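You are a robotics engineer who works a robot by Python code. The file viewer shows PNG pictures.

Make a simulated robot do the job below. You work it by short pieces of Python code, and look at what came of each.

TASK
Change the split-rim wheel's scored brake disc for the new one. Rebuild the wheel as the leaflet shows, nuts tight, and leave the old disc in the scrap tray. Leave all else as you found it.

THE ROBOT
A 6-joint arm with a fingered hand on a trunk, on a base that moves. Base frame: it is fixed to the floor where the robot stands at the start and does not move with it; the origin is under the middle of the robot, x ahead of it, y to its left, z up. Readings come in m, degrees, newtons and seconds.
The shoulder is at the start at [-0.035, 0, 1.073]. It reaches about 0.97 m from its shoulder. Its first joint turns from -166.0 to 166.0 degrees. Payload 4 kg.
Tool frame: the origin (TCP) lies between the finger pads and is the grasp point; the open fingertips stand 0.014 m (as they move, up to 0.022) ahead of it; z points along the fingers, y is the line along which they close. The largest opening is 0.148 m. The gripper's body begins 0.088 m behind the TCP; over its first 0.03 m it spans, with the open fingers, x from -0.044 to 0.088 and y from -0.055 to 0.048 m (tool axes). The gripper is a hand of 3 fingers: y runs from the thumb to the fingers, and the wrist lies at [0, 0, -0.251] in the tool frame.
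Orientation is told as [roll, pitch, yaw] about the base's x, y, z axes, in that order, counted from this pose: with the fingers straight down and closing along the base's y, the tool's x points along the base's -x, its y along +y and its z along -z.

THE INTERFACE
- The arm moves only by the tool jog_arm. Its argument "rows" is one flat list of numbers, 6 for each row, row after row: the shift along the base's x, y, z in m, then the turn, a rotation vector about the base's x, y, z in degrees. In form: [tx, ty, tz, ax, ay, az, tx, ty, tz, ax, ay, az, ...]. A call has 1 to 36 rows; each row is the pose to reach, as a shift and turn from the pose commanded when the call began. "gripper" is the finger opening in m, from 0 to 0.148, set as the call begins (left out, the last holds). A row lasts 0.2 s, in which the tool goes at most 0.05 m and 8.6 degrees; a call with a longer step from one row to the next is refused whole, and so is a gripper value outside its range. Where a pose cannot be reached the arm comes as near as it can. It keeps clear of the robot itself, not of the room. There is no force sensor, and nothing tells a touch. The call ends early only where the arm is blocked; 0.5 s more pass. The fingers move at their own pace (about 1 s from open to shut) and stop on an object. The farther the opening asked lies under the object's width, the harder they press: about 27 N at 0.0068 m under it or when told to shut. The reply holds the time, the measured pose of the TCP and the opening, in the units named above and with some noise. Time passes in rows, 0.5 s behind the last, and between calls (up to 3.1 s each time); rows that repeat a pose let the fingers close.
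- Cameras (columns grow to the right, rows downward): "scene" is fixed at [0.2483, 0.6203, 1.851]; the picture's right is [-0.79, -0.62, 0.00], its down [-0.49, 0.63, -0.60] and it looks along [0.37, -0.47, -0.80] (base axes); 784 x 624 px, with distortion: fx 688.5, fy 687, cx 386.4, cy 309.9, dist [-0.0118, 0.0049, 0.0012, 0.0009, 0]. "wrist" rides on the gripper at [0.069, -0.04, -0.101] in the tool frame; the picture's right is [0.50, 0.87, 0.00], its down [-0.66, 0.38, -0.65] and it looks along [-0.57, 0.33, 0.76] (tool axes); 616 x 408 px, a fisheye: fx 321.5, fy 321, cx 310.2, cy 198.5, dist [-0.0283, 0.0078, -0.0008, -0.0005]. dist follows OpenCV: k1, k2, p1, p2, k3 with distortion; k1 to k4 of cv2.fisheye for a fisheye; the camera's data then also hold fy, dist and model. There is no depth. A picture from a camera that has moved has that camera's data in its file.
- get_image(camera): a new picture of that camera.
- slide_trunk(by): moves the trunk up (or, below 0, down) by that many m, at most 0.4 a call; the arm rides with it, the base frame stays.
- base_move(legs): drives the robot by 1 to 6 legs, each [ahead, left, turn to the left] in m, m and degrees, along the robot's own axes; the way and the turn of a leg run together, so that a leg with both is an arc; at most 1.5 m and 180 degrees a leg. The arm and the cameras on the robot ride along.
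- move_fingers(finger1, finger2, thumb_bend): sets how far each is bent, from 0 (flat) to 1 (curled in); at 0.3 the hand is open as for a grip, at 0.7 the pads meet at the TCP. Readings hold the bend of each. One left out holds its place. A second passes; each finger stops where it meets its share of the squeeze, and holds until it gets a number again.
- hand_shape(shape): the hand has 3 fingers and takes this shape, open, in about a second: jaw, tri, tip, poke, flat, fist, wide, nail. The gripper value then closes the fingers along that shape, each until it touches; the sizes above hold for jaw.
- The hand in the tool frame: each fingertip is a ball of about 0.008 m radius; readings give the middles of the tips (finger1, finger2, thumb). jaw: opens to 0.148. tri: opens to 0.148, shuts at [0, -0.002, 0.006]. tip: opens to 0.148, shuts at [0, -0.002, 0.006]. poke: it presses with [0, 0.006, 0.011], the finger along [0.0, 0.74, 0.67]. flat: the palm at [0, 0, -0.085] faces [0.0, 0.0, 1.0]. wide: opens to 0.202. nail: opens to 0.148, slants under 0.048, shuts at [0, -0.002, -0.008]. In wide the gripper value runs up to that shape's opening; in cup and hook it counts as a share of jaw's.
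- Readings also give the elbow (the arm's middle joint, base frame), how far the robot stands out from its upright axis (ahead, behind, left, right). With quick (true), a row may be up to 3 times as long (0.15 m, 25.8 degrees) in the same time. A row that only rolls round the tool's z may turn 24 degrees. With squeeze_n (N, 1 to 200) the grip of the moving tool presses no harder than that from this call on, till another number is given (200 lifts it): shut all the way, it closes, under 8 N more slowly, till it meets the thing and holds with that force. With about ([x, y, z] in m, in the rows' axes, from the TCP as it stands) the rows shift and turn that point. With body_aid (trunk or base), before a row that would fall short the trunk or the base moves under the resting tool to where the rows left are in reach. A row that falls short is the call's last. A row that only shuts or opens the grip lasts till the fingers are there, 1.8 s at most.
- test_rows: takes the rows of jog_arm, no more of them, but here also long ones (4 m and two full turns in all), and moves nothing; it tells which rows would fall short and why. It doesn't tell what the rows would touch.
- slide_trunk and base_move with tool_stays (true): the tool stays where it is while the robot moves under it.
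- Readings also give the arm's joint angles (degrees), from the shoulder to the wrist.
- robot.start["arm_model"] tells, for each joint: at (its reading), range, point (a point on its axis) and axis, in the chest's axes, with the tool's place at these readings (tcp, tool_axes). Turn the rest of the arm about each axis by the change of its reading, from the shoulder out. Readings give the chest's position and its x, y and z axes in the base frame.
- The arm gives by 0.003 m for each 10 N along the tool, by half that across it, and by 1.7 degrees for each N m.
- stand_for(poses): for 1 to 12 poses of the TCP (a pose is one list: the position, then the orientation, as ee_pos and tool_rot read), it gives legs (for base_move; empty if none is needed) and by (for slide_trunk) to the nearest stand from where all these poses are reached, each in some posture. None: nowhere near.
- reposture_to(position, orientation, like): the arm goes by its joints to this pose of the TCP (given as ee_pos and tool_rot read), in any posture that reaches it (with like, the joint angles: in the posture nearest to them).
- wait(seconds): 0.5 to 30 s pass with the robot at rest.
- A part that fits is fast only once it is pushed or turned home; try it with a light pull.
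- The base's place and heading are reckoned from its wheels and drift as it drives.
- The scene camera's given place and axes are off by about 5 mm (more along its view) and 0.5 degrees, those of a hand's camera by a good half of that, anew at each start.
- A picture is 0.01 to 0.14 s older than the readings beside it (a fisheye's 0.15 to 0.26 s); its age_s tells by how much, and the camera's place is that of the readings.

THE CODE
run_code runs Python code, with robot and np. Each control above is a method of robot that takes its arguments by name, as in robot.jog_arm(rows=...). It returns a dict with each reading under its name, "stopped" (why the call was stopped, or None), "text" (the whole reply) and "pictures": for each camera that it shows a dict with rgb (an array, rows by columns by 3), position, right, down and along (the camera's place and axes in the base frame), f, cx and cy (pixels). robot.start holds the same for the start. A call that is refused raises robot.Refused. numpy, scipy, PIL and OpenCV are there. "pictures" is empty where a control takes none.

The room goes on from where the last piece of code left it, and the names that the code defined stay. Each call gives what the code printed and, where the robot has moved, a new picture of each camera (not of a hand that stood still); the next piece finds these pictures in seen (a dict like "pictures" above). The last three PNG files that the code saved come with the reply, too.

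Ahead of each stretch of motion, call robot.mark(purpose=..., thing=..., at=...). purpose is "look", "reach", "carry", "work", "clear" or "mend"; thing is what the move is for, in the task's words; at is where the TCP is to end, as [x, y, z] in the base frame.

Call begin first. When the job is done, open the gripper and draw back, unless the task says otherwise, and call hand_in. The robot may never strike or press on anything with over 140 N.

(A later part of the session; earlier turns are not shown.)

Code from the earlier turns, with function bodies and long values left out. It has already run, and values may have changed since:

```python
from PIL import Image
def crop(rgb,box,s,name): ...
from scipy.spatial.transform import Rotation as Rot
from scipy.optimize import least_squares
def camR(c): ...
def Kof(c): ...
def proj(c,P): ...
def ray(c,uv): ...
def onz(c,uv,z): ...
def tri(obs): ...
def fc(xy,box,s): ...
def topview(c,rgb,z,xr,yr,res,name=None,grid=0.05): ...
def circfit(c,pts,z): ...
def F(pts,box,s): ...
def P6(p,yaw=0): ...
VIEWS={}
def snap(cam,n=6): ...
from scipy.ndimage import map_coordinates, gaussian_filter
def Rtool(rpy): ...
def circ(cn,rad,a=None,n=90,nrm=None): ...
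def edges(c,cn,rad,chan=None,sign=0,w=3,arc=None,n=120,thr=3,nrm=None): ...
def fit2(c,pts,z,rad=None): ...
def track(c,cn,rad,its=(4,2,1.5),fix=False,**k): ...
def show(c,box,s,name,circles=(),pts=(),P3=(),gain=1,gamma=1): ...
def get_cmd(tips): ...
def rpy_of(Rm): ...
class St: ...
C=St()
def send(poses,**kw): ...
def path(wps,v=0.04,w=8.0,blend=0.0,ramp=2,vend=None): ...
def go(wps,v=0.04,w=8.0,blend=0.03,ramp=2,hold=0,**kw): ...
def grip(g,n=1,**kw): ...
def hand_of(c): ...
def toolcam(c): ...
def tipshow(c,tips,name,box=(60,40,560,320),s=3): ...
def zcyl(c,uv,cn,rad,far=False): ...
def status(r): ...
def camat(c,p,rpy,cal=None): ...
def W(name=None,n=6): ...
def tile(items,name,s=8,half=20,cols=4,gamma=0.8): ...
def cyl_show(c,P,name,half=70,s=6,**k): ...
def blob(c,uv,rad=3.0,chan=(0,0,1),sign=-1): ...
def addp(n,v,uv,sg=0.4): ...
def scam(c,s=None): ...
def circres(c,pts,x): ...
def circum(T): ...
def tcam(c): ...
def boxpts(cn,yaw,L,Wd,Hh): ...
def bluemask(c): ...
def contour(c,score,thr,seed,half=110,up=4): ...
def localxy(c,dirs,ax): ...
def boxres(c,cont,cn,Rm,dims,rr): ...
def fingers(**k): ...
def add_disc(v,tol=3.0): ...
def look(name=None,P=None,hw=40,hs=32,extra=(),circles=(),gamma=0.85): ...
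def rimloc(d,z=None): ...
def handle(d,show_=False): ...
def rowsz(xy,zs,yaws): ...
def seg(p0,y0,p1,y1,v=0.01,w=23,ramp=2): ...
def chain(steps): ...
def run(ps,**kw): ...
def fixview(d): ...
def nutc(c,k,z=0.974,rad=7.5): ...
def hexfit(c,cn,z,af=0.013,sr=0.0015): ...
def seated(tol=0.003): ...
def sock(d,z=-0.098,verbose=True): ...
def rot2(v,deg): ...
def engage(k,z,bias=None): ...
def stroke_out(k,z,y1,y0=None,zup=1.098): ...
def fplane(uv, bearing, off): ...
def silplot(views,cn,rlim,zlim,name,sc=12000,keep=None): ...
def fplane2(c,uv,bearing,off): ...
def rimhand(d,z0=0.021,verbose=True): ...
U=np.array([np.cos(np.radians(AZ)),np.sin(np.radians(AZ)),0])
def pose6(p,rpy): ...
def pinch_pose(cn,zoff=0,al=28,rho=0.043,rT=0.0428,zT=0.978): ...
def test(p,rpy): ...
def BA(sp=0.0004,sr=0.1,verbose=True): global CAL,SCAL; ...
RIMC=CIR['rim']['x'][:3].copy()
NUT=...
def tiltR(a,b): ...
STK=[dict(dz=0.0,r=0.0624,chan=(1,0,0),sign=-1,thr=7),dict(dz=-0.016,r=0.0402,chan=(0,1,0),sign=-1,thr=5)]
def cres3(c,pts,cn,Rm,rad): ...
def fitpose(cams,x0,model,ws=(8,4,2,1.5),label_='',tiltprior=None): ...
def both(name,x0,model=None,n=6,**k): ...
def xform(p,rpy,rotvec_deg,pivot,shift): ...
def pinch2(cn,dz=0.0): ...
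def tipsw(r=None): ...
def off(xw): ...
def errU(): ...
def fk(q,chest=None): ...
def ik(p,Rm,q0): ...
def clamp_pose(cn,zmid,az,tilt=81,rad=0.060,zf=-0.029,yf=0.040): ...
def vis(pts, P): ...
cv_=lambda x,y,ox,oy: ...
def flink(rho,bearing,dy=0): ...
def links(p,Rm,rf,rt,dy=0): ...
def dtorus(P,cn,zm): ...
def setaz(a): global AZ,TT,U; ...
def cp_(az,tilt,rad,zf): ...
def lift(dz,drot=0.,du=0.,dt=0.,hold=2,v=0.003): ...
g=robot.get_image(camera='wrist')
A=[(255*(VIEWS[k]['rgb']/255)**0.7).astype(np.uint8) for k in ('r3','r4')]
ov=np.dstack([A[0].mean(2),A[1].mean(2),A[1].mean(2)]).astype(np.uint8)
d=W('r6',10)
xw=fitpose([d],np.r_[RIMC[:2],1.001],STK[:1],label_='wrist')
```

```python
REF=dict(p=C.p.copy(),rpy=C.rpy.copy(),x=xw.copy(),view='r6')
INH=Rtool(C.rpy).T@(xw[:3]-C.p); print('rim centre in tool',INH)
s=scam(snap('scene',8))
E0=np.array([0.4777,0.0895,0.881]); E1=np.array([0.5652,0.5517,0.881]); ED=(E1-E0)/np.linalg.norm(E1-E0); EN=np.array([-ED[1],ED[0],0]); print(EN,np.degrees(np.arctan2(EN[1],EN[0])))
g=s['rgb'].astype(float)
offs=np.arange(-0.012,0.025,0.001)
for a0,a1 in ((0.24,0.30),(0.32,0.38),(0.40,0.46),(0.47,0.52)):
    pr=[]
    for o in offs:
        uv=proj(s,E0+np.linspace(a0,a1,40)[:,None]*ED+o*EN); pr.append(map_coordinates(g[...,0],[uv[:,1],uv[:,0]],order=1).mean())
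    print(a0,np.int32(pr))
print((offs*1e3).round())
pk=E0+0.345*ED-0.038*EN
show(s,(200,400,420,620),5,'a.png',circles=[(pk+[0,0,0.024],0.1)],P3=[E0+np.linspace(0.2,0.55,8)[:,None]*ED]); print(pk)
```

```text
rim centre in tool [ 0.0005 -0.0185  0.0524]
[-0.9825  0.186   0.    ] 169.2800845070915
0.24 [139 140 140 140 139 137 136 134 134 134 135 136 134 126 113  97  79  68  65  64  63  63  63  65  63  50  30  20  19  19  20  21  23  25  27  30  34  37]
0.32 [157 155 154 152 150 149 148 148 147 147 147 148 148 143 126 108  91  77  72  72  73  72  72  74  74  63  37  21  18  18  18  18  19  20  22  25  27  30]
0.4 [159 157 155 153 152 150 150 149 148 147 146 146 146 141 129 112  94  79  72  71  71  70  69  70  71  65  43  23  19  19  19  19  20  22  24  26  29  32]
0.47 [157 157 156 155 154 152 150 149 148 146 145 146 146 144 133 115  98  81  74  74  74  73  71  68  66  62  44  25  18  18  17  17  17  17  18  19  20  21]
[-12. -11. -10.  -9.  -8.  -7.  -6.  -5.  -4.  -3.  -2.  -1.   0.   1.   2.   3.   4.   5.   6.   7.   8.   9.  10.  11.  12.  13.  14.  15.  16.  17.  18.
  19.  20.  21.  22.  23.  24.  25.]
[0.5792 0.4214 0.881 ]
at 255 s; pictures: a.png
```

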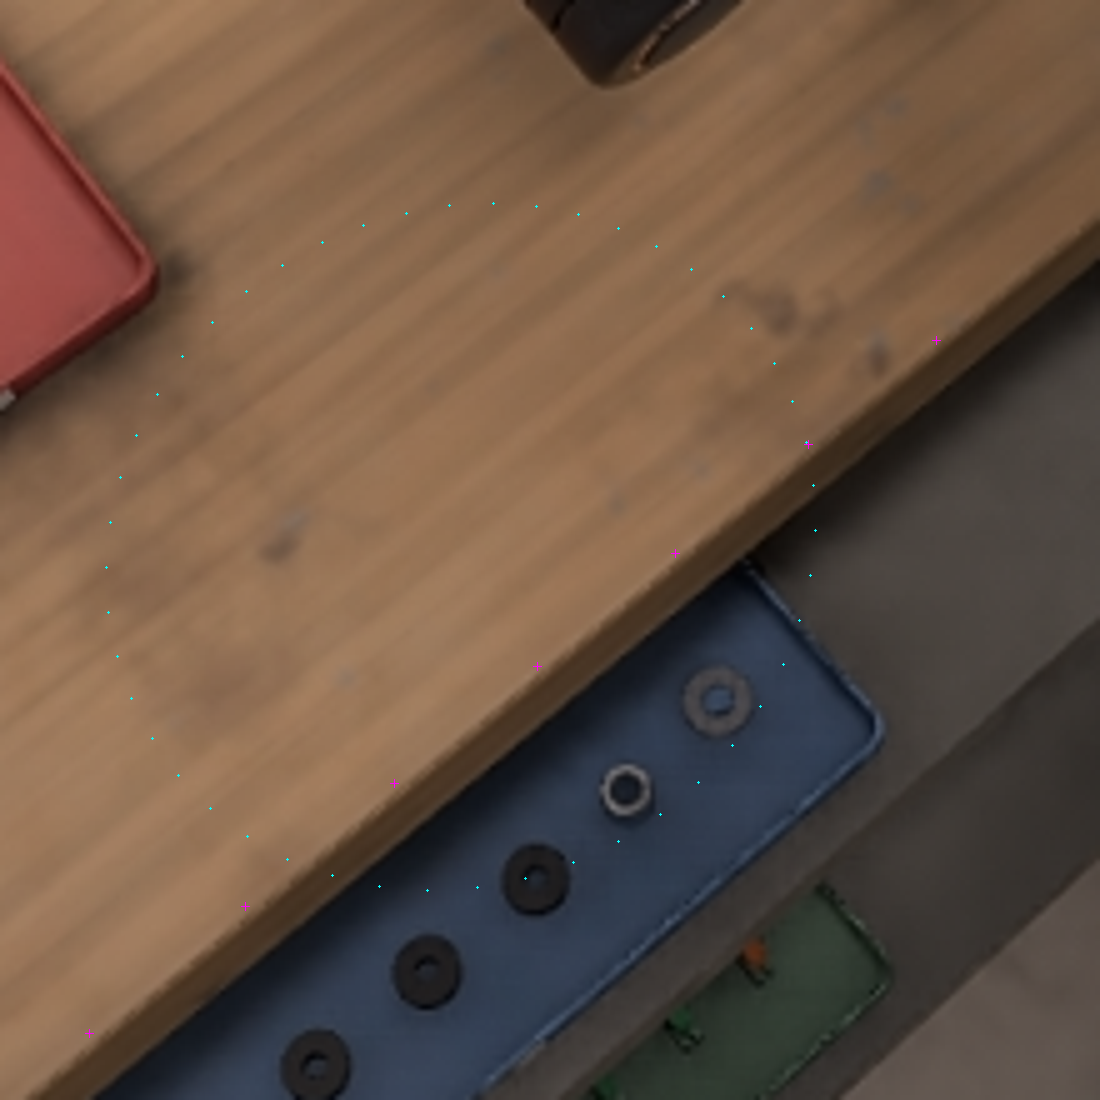

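```python
def hand_for(cn,zrim,az,tilt=84.2,inh=None):
    rpy=np.array([-tilt,0,az-90.]); return np.r_[cn[:2],zrim]-Rtool(rpy)@(INH if inh is None else inh),rpy
PK=E0+0.345*ED-0.036*EN; PAZ=169.3
c0=xw[:2].copy()
wp=[pose6(*hand_for(c0,1.075,82))]
for s_,z_ in ((0.3,1.072),(0.55,1.05),(0.8,1.01)):
    wp.append(pose6(*hand_for(c0+(PK[:2]-c0)*s_,z_,82+(PAZ-82)*min(1,s_*1.05))))
wp+= [pose6(*hand_for(PK,0.985,PAZ)),pose6(*hand_for(PK,0.952,PAZ))]
up=path([pose6(*hand_for(c0,1.022,82))],v=0.008,ramp=2)
ps=path(wp,v=0.024,w=4.5,blend=0.02,ramp=3); print(len(ps))
q=np.array(C.r['joint angles'])[[0,1,3,4,5,6]]
for p,o in ps:
    q,e=ik(p,Rtool(o),q); cc=p+Rtool(o)@INH
    print(p.round(3),o.round(0),'rim',cc.round(3),q.round(0),round(e,4),'wrist',fk(q)[2][4].round(2))
rows=[]
for p,o in ps: rows+=list(map(float,np.r_[p-C.p,Rot.from_matrix(Rtool(o)@Rtool(C.rpy).T).as_rotvec(degrees=True)]))
print(robot.test_rows(rows=rows[:216])['text']); test(*hand_for(PK,0.92,PAZ))
```

```text
26
[0.591 0.039 0.996] [-84.  -0.  -8.] rim [ 0.583 -0.015  1.009] [ 60.  45. 117. -57.  86. -16.] 0.0 wrist [0.63 0.29 1.02]
[0.591 0.039 1.011] [-84.  -0.  -8.] rim [ 0.583 -0.015  1.025] [ 60.  42. 117. -57.  87. -17.] 0.0 wrist [0.63 0.29 1.04]
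[0.591 0.039 1.035] [-84.  -0.  -8.] rim [ 0.583 -0.015  1.048] [ 60.  39. 118. -57.  89. -20.] 0.0 wrist [0.63 0.29 1.06]
[0.59  0.044 1.057] [-84.  -0.  -7.] rim [ 0.583 -0.01   1.07 ] [ 60.  36. 119. -58.  90. -21.] 0.0 wrist [0.62 0.29 1.08]
[0.585 0.064 1.061] [-84.   0.  -3.] rim [0.582 0.01  1.074] [ 56.  34. 122. -58.  89. -21.] 0.0 wrist [0.6  0.31 1.09]
[0.581 0.085 1.061] [-84.   0.   2.] rim [0.582 0.031 1.074] [ 52.  33. 124. -59.  89. -19.] 0.0 wrist [0.57 0.33 1.09]
[0.577 0.105 1.06 ] [-84.   0.   6.] rim [0.582 0.052 1.073] [ 47.  32. 126. -59.  88. -18.] 0.0 wrist [0.55 0.35 1.09]
[0.572 0.126 1.06 ] [-84.   0.  11.] rim [0.582 0.073 1.073] [ 43.  31. 127. -60.  88. -17.] 0.0 wrist [0.53 0.37 1.09]
[0.568 0.146 1.059] [-84.   0.  15.] rim [0.581 0.094 1.072] [ 39.  30. 129. -60.  88. -16.] 0.0 wrist [0.5  0.39 1.08]
[0.564 0.167 1.058] [-84.   0.  19.] rim [0.581 0.116 1.071] [ 35.  29. 130. -61.  87. -15.] 0.0 wrist [0.48 0.4  1.08]
[0.56  0.186 1.055] [-84.   0.  24.] rim [0.581 0.136 1.068] [ 32.  29. 130. -61.  87. -14.] 0.0 wrist [0.46 0.41 1.08]
[0.556 0.205 1.051] [-84.   0.  28.] rim [0.581 0.157 1.064] [ 28.  30. 131. -62.  87. -13.] 0.0 wrist [0.44 0.42 1.08]
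[0.552 0.224 1.046] [-84.   0.  33.] rim [0.581 0.178 1.059] [ 24.  30. 132. -63.  86. -12.] 0.0 wrist [0.42 0.43 1.07]
[0.548 0.243 1.042] [-84.   0.  37.] rim [0.58  0.199 1.055] [ 21.  30. 132. -65.  86. -11.] 0.0 wrist [0.4  0.44 1.07]
[0.545 0.261 1.037] [-84.   0.  41.] rim [0.58 0.22 1.05] [ 18.  31. 133. -66.  86. -10.] 0.0 wrist [0.38 0.45 1.06]
[0.542 0.279 1.031] [-84.   0.  46.] rim [0.58  0.241 1.044] [ 15.  32. 133. -68.  85.  -8.] 0.0 wrist [0.36 0.45 1.06]
[0.539 0.297 1.023] [-84.   0.  50.] rim [0.58  0.262 1.036] [ 13.  33. 133. -70.  85.  -7.] 0.0 wrist [0.35 0.46 1.05]
[0.536 0.315 1.016] [-84.   0.  55.] rim [0.58  0.283 1.029] [ 10.  34. 133. -72.  85.  -6.] 0.0 wrist [0.33 0.46 1.04]
[0.533 0.332 1.008] [-84.   0.  59.] rim [0.579 0.304 1.021] [  8.  35. 133. -74.  84.  -4.] 0.0 wrist [0.32 0.46 1.03]
[0.531 0.35  1.   ] [-84.   0.  63.] rim [0.579 0.326 1.013] [  6.  36. 133. -77.  84.  -3.] 0.0 wrist [0.31 0.46 1.03]
[0.529 0.371 0.992] [-84.   0.  68.] rim [0.578 0.35  1.006] [  4.  38. 133. -80.  84.  -2.] 0.0 wrist [0.3  0.47 1.02]
[0.527 0.393 0.985] [-84.   0.  72.] rim [0.578 0.376 0.998] [  3.  39. 132. -83.  84.  -2.] 0.0 wrist [0.29 0.47 1.01]
[0.525 0.415 0.978] [-84.   0.  76.] rim [0.578 0.402 0.991] [  2.  41. 131. -86.  84.  -1.] 0.0 wrist [0.28 0.48 1.  ]
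[0.524 0.431 0.962] [-84.   0.  79.] rim [0.577 0.421 0.975] [  1.  43. 129. -88.  84.  -0.] 0.0 wrist [0.28 0.48 0.99]
[0.524 0.432 0.947] [-84.   0.  79.] rim [0.577 0.422 0.96 ] [  1.  46. 128. -88.  84.   1.] 0.0 wrist [0.28 0.48 0.97]
[0.524 0.432 0.939] [-84.   0.  79.] rim [0.577 0.422 0.952] [  1.  47. 127. -88.  84.   2.] 0.0 wrist [0.28 0.48 0.96]
every row is in reach
fingertips at the last pose, as now bent (base frame): [[0.514, 0.37, 0.9], [0.537, 0.495, 0.899], [0.53, 0.431, 0.948]]
every row is in reach
fingertips at the last pose, as now bent (base frame): [[0.514, 0.37, 0.868], [0.537, 0.495, 0.867], [0.53, 0.431, 0.916]]
at 255 s; pictures: scene, wrist
```

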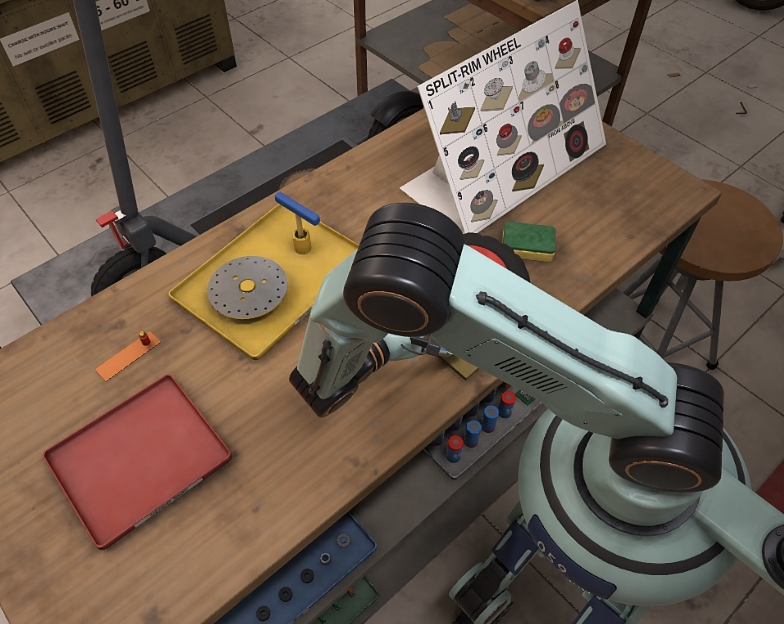

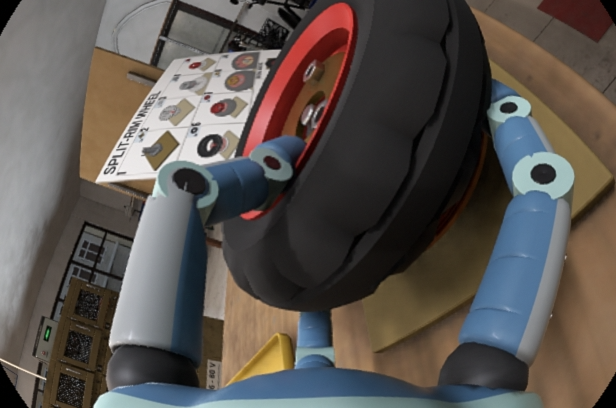

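```python
robot.mark(purpose='carry',thing='tyre with upper rim, ring and nuts',at=list(map(float,hand_for(PK,0.929,PAZ)[0])))
go([pose6(*hand_for(c0,1.05,82))],v=0.012,ramp=2,hold=0)
d=W('r7',6); xw7=fitpose([d],np.r_[RIMC[:2],1.05],STK[:1],label_='wrist'); print(C.r['fingertips'])
show(d,(0,0,616,408),2.5,'a.png',gamma=0.7)
```

```text
t 256.0 cmd [0.5906 0.0388 1.0369] [-84.2   0.   -8. ] | cam err mm [ 1.7  0.9 -1.8] deg [0.08 0.3  0.14] rd [ 1.1  0.5 -0.3] | w 0.0647 [0.34, 0.34, 0.68] j7 -20.3 
wrist centre [ 0.5825 -0.0145  1.05  ] lean deg (x,y) [-0.25  0.47] (out,side) [0.43 0.32] res 0.07 90
[[0.0632, 0.0386, 0.0052], [-0.0638, 0.0386, 0.0053], [-0.0002, -0.0102, 0.005]]
at 256 s; pictures: scene, wrist, a.png
```

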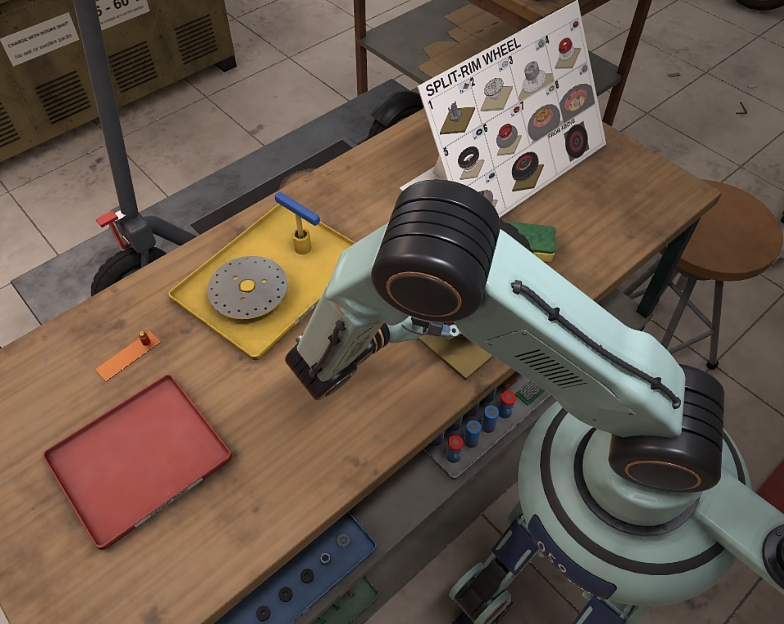

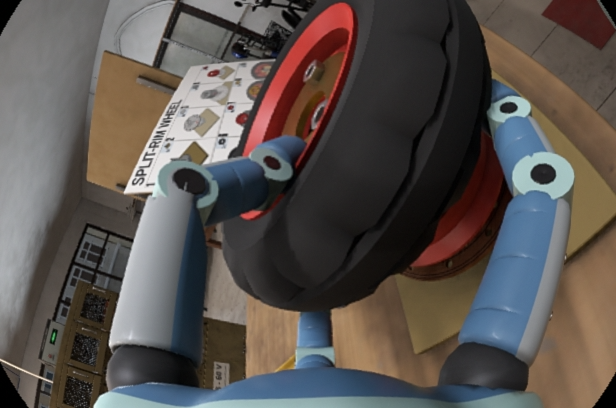

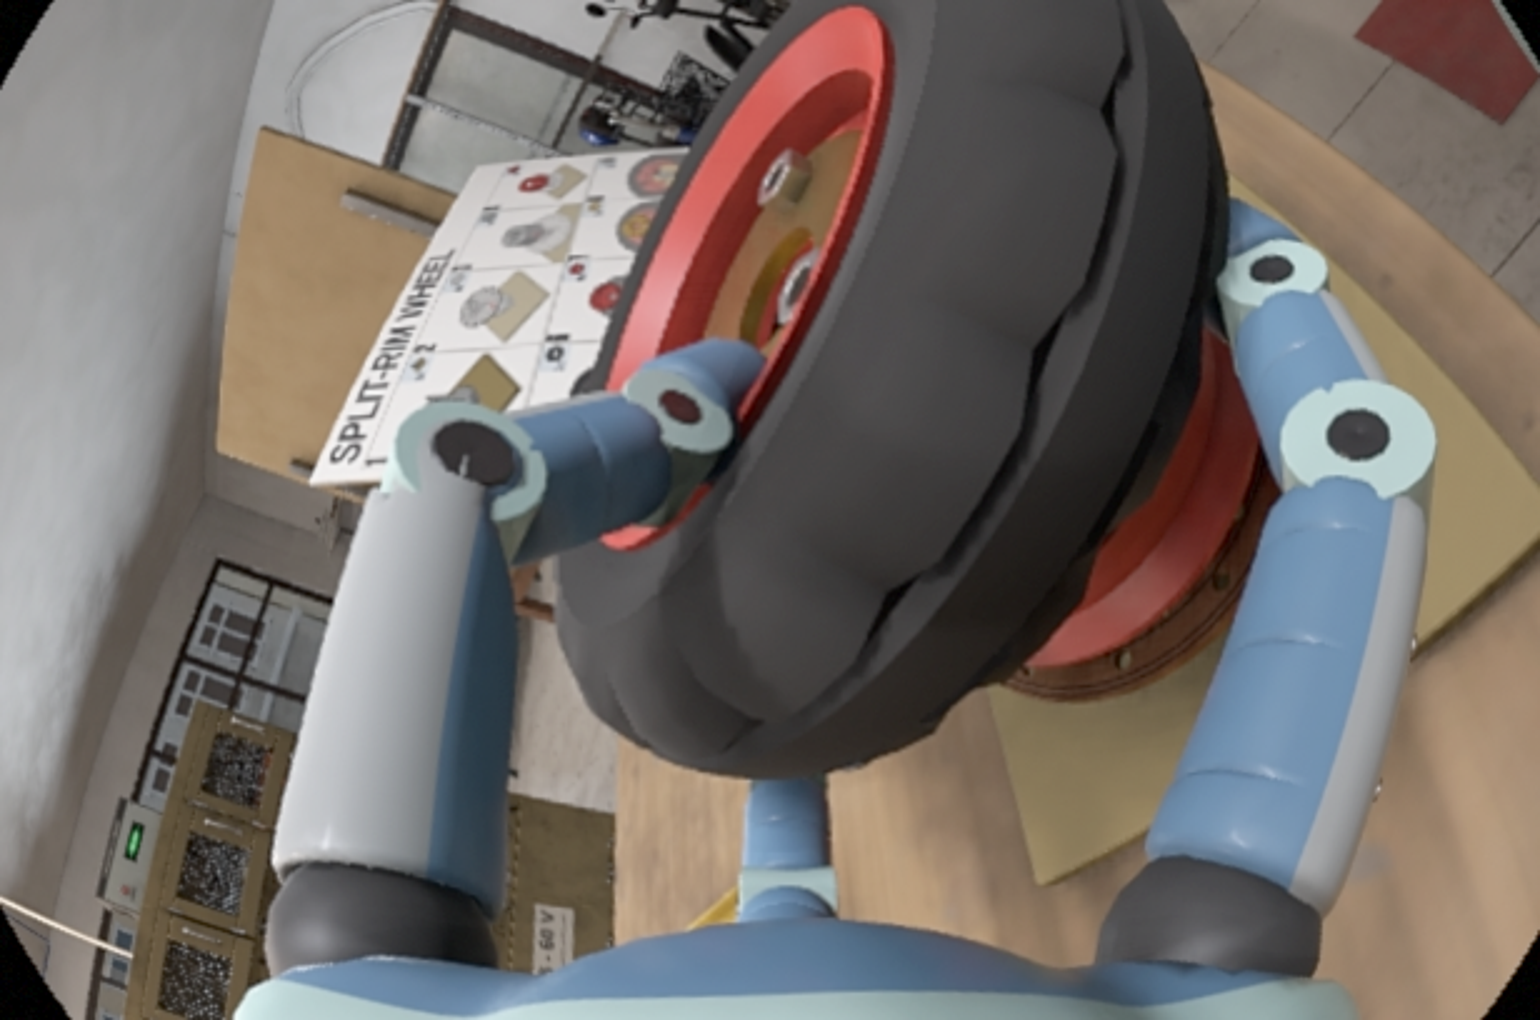

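```python
wp[0]=pose6(*hand_for(c0,1.068,82))
go(wp,v=0.022,w=4.2,blend=0.02,ramp=3,hold=1)
setaz(PAZ)
d,xw,xs=both('k0',np.r_[PK[:2],0.952]); print(C.r['fingertips'])
show(d,(0,0,616,408),2.5,'a.png',P3=[E0+0.003*EN+np.linspace(0.2,0.55,36)[:,None]*ED],gamma=0.7)
show(d['S'],(210,400,400,590),6,'b.png',gamma=0.8)
```

```text
t 262.0 cmd [0.5243 0.4323 0.9389] [-84.2   0.   79.3] | cam err mm [-0.2  1.3 -0.4] deg [0.33 0.52 0.14] rd [-1.   1.3 -0.2] | w 0.0645 [0.34, 0.34, 0.68] j7 1.6 
wrist centre [0.5769 0.4217 0.952 ] lean deg (x,y) [-0.24 -0.29] (out,side) [0.18 0.33] res 0.1 134
scene centre [0.5797 0.4228 0.9514] lean deg (x,y) [ 0.59 -0.01] (out,side) [-0.58 -0.1 ] res 0.07 227
[[0.0632, 0.0386, 0.0052], [-0.0638, 0.0386, 0.0053], [-0.0004, -0.0087, 0.0044]]
at 262 s; pictures: scene, wrist, a.png, b.png
```

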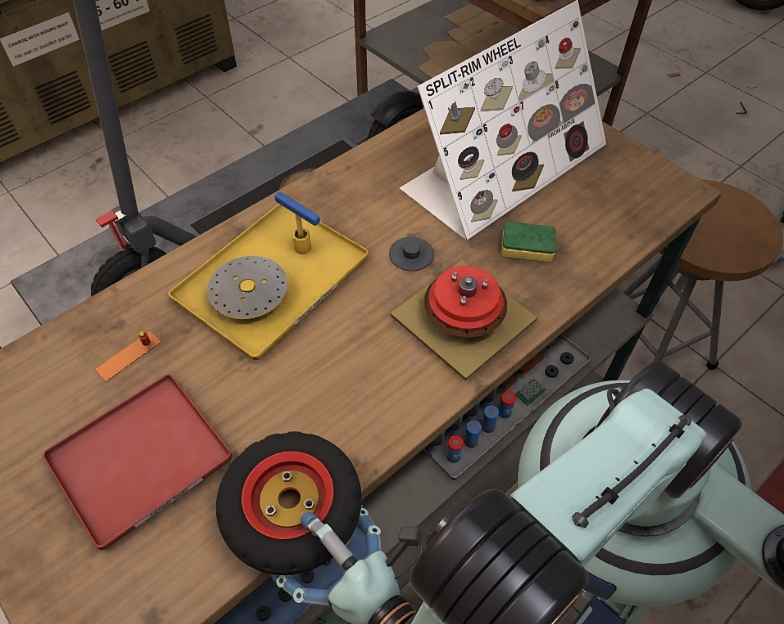

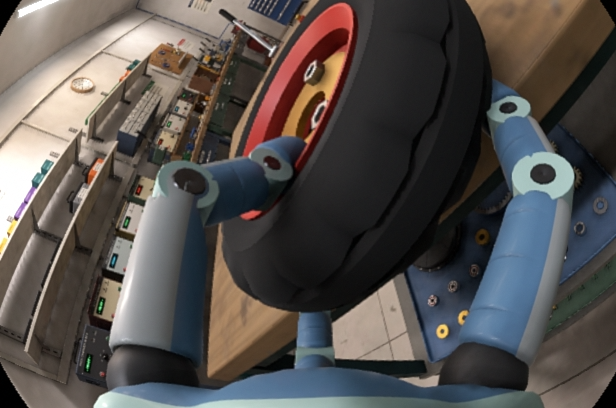

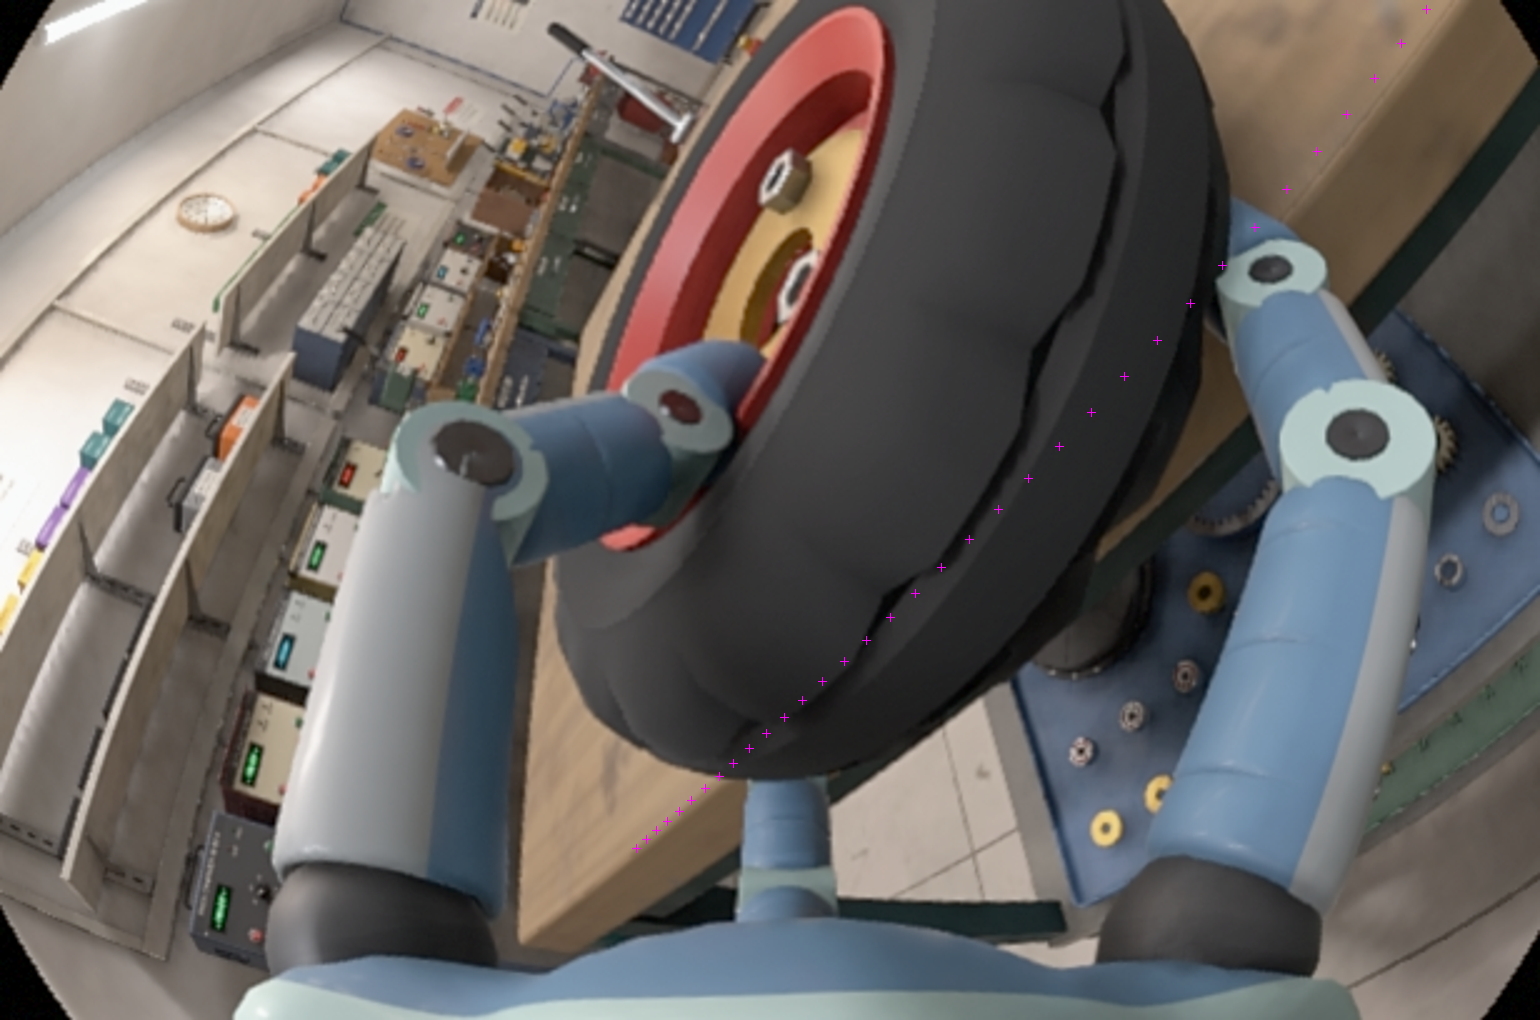

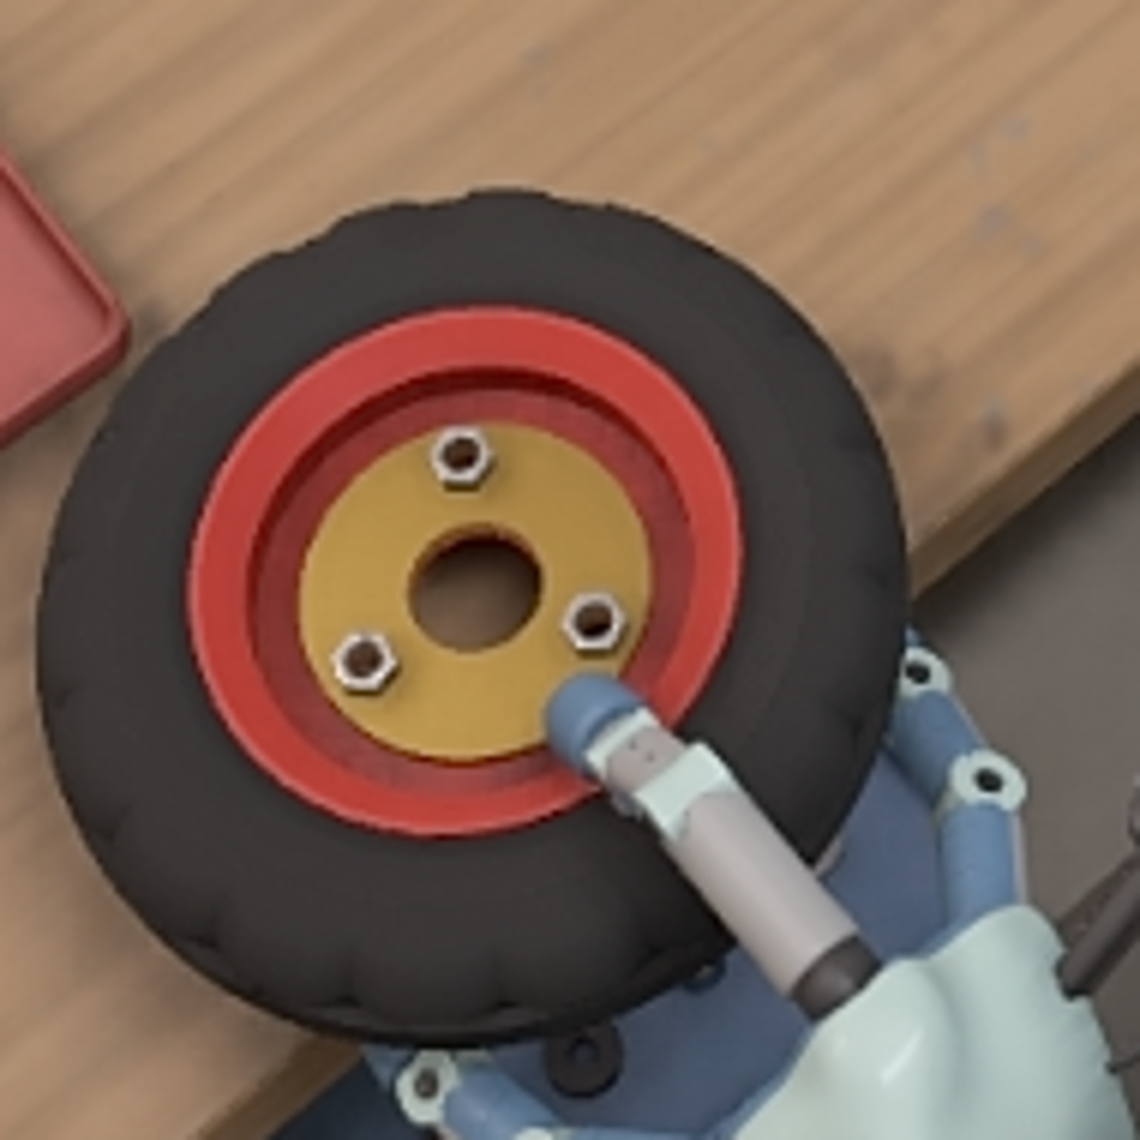

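```python
PK=PK+0.002*EN
go([pose6(*hand_for(PK,0.942,PAZ)),pose6(*hand_for(PK,0.9285,PAZ))],v=0.006,blend=0.004,ramp=2,hold=2)
d,xw,xs=both('k1',np.r_[PK[:2],0.9285]); print(C.r['fingertips'])
show(d,(0,0,616,408),2.5,'a.png',gamma=0.7)
```

```text
t 263.5 cmd [0.5223 0.4327 0.9154] [-84.2   0.   79.3] | cam err mm [ 1.1  1.  -0.2] deg [0.09 0.01 0.1 ] rd [ 0.1 -0.7  0.2] | w 0.0645 [0.34, 0.34, 0.68] j7 4.0 
wrist centre [0.5749 0.4221 0.9284] lean deg (x,y) [-0.17 -0.29] (out,side) [0.11 0.32] res 0.11 135
scene centre [0.5779 0.423  0.9284] lean deg (x,y) [ 0.17 -0.26] (out,side) [-0.22  0.22] res 0.08 226
[[0.0632, 0.0386, 0.0052], [-0.0638, 0.0386, 0.0053], [-0.0004, -0.0087, 0.0044]]
at 264 s; pictures: scene, wrist, a.png
```

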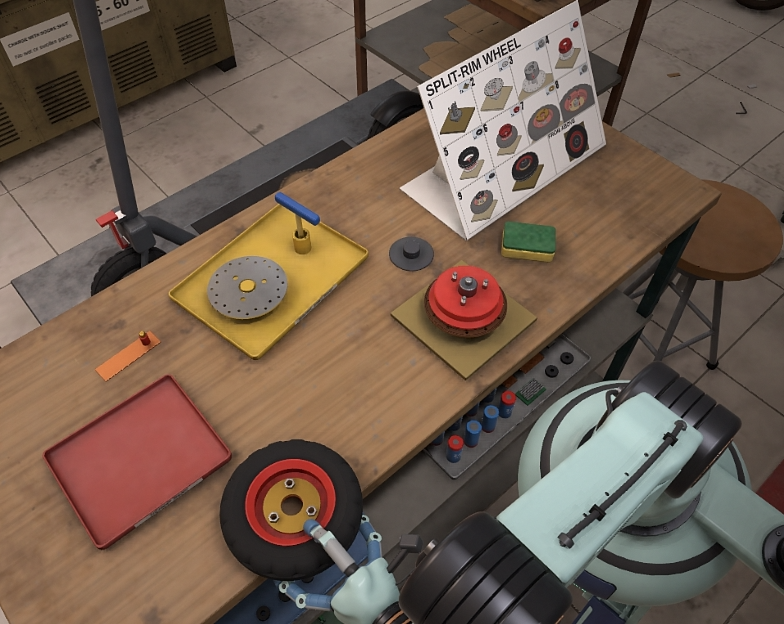

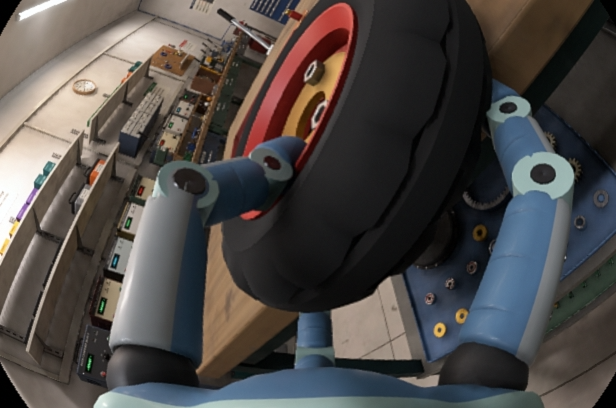

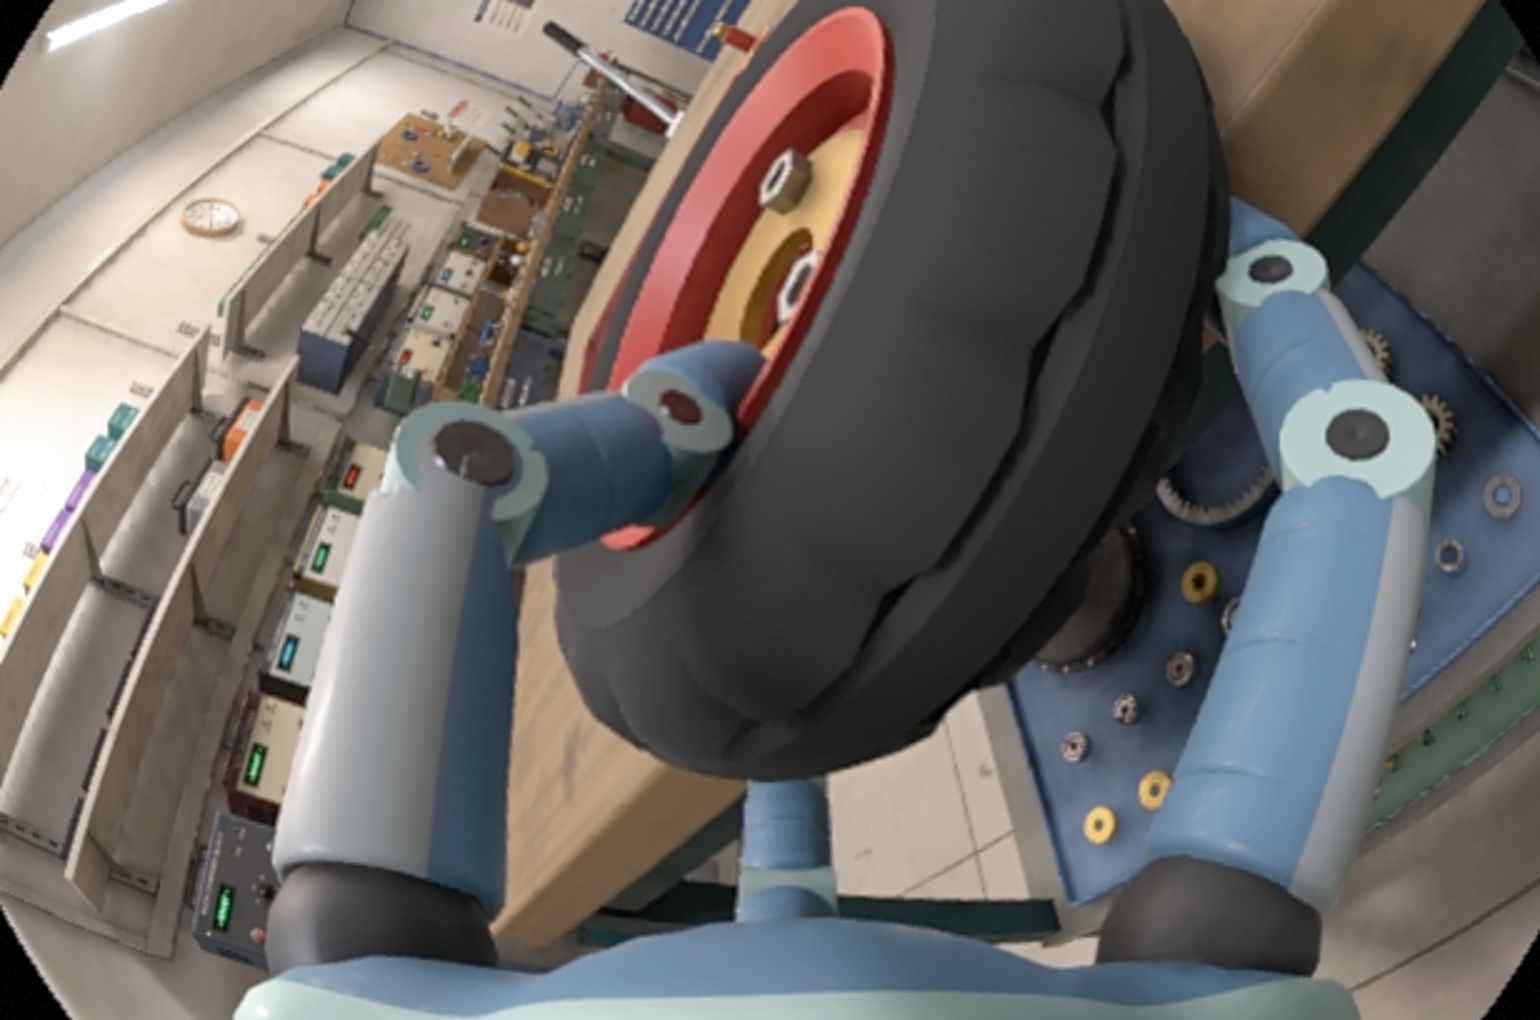

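```python
lift(-0.004,-0.7,hold=2)
d,xw,xs=both('k2',np.r_[PK[:2],0.925]); print(C.r['fingertips'], 'in hand',((Rtool(C.rpy).T@(xw[:3]-C.p)-INH)*1e3).round(2))
```

```text
t 264.4 cmd [0.5223 0.4327 0.9114] [-83.5   0.   79.3] | cam err mm [0.3 1.3 1.2] deg [-0.06  0.17  0.29] rd [ 0.2 -1.1  3.7] | w 0.0635 [0.35, 0.35, 0.67] j7 3.9 
wrist centre [0.5748 0.422  0.9267] lean deg (x,y) [-0.5   0.03] (out,side) [0.5  0.07] res 0.11 129
scene centre [0.5774 0.4233 0.9288] lean deg (x,y) [-0.39  0.09] (out,side) [ 0.4  -0.01] res 0.08 228
[[0.0635, 0.0362, 0.0054], [-0.0632, 0.0369, 0.0053], [0.0002, -0.0109, 0.0055]] in hand [ 0.23 -2.82 -0.89]
at 264 s; pictures: scene, wrist
```

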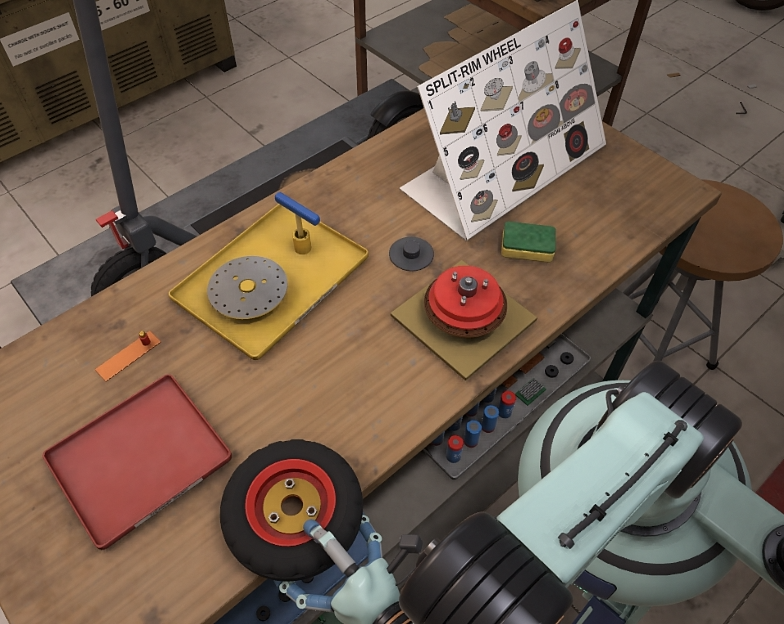

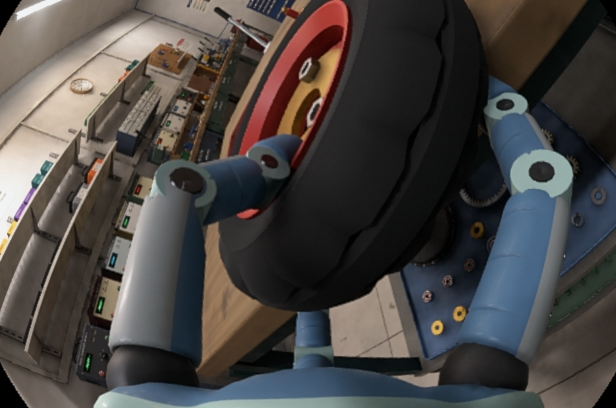

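```python
robot.mark(purpose='clear',thing='tyre with upper rim, ring and nuts',at=list(map(float,C.p+0.05*U)))
PARKPOSE=(C.p.copy(),C.rpy.copy())
r=fingers(finger1=0.25,finger2=0.25,thumb_bend=0.42)
d,xw,xs=both('k3',np.r_[PK[:2],0.928],n=10); PARKW=xw.copy(); PARKS=xs.copy()
s=d['S']; show(s,(210,420,380,590),6,'a.png',gamma=0.8)
show(s,(410,250,520,360),10,'b.png',gamma=0.8,P3=[np.r_[RIMC[:2],0.9863]]+[np.r_[NUT[k],0.9777] for k in 'ABC'])
```

```text
t 266.3 cmd [0.5223 0.4327 0.9114] [-83.5   0.   79.3] | cam err mm [-0.9  1.   0.2] deg [0.03 0.04 0.11] rd [-1.4 -0.2 -1.2] | w 0.1105 [0.25, 0.25, 0.39] j7 4.1 
[[0.0761, 0.0442, 0.0029], [-0.0762, 0.0439, 0.0037], [0.0, -0.0567, 0.0049]]
wrist centre [0.5757 0.4217 0.9279] lean deg (x,y) [ 0.09 -0.13] (out,side) [-0.11  0.11] res 0.12 158
scene centre [0.5782 0.4232 0.9281] lean deg (x,y) [ 0.31 -0.02] (out,side) [-0.31 -0.04] res 0.07 232
at 266 s; pictures: scene, wrist, a.png, b.png
```

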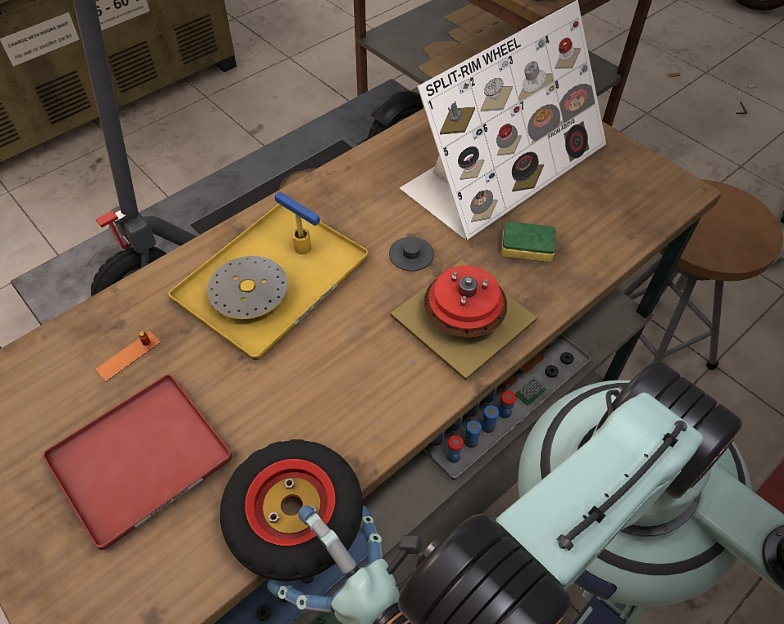

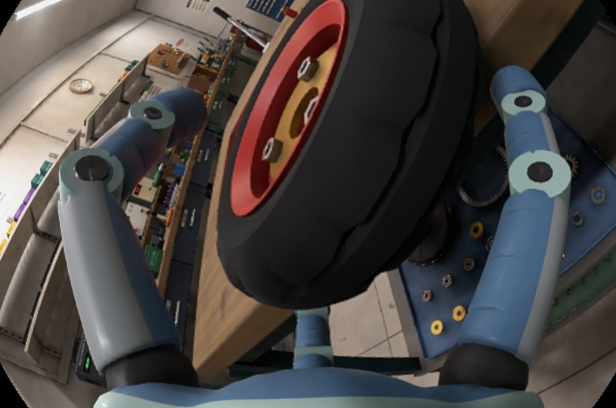

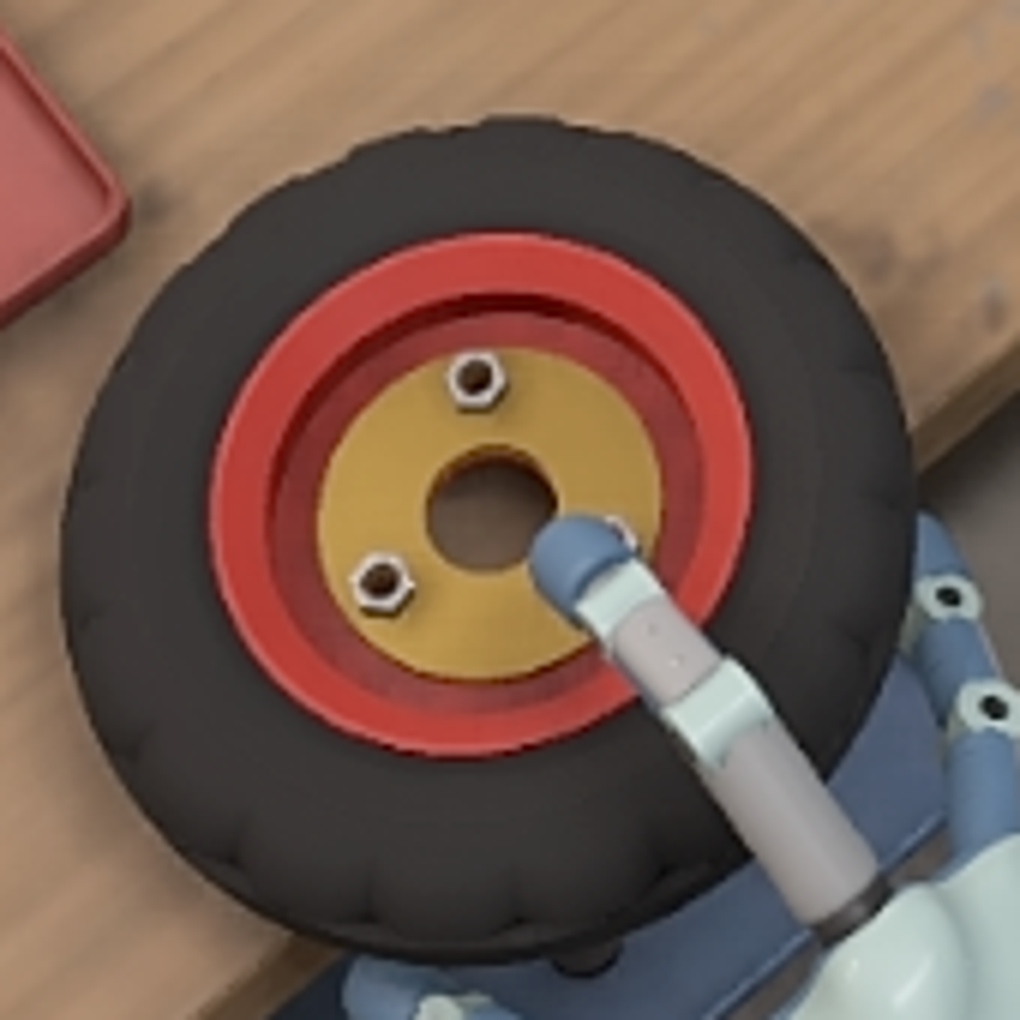

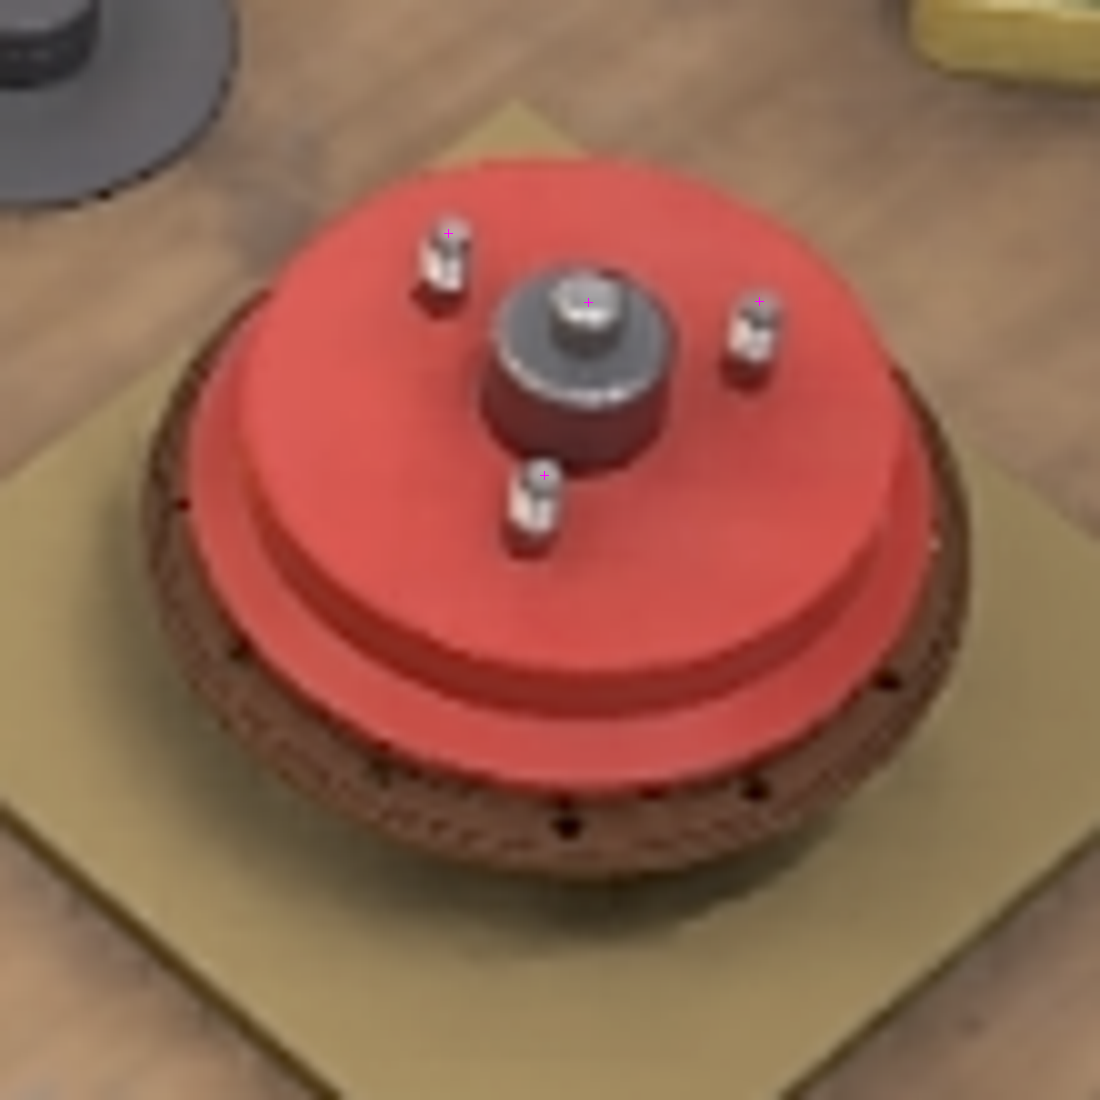

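```python
def zr(c,z,r,cn=None,ws=(3,2,1.5),**k):
    cn=RIMC[:2] if cn is None else cn
    for w in ws:
        pts=edges(c,np.r_[cn,z],r,w=w,**k); R_=ray(c,pts)
        f=lambda x:np.linalg.norm((c['position']+R_*((x[0]-c['position'][2])/R_[:,2])[:,None])[:,:2]-cn,axis=1)-x[1]
        q=least_squares(f,[z,r],loss='cauchy',f_scale=3e-4); z,r=q.x
    print('z %.4f r %.4f res %.2f n %d'%(z,r,np.median(abs(q.fun))*1e3,len(pts))); return z,r
s=VIEWS['k3']['S']
camaz=np.degrees(np.arctan2(*(s['position'][:2]-RIMC[:2])[::-1])); print(camaz)
a=zr(s,0.958,0.052,chan=(1,0,0),sign=-1,arc=[(camaz-70,camaz+70),(camaz+130,camaz+230)])
b=zr(s,0.946,0.053,chan=(1,0,0),sign=1,arc=[(camaz-65,camaz+65)],ws=(2,1.5))
c_=zr(s,0.935,0.0624,chan=(1,0,0),sign=-1,arc=[(camaz-110,camaz+110)])
e=zr(s,0.925,0.0705,chan=(0,1,0),sign=1,arc=[(camaz-115,camaz+115)])
show(s,(410,250,520,360),10,'b.png',gamma=0.8,circles=[(np.r_[RIMC[:2],z],r) for z,r in (a,b,c_,e)])
d=VIEWS['r7']; show(d,(380,60,560,300),5,'a.png',gamma=0.6,circles=[(np.r_[RIMC[:2],z],r) for z,r in (a,b,c_,e)])
```

```text
117.63632358792125
z 0.9590 r 0.0540 res 0.29 n 79
z 0.9458 r 0.0546 res 0.16 n 44
z 0.9381 r 0.0622 res 0.24 n 74
z 0.9241 r 0.0701 res 0.27 n 54
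at 266 s; pictures: b.png, a.png
```

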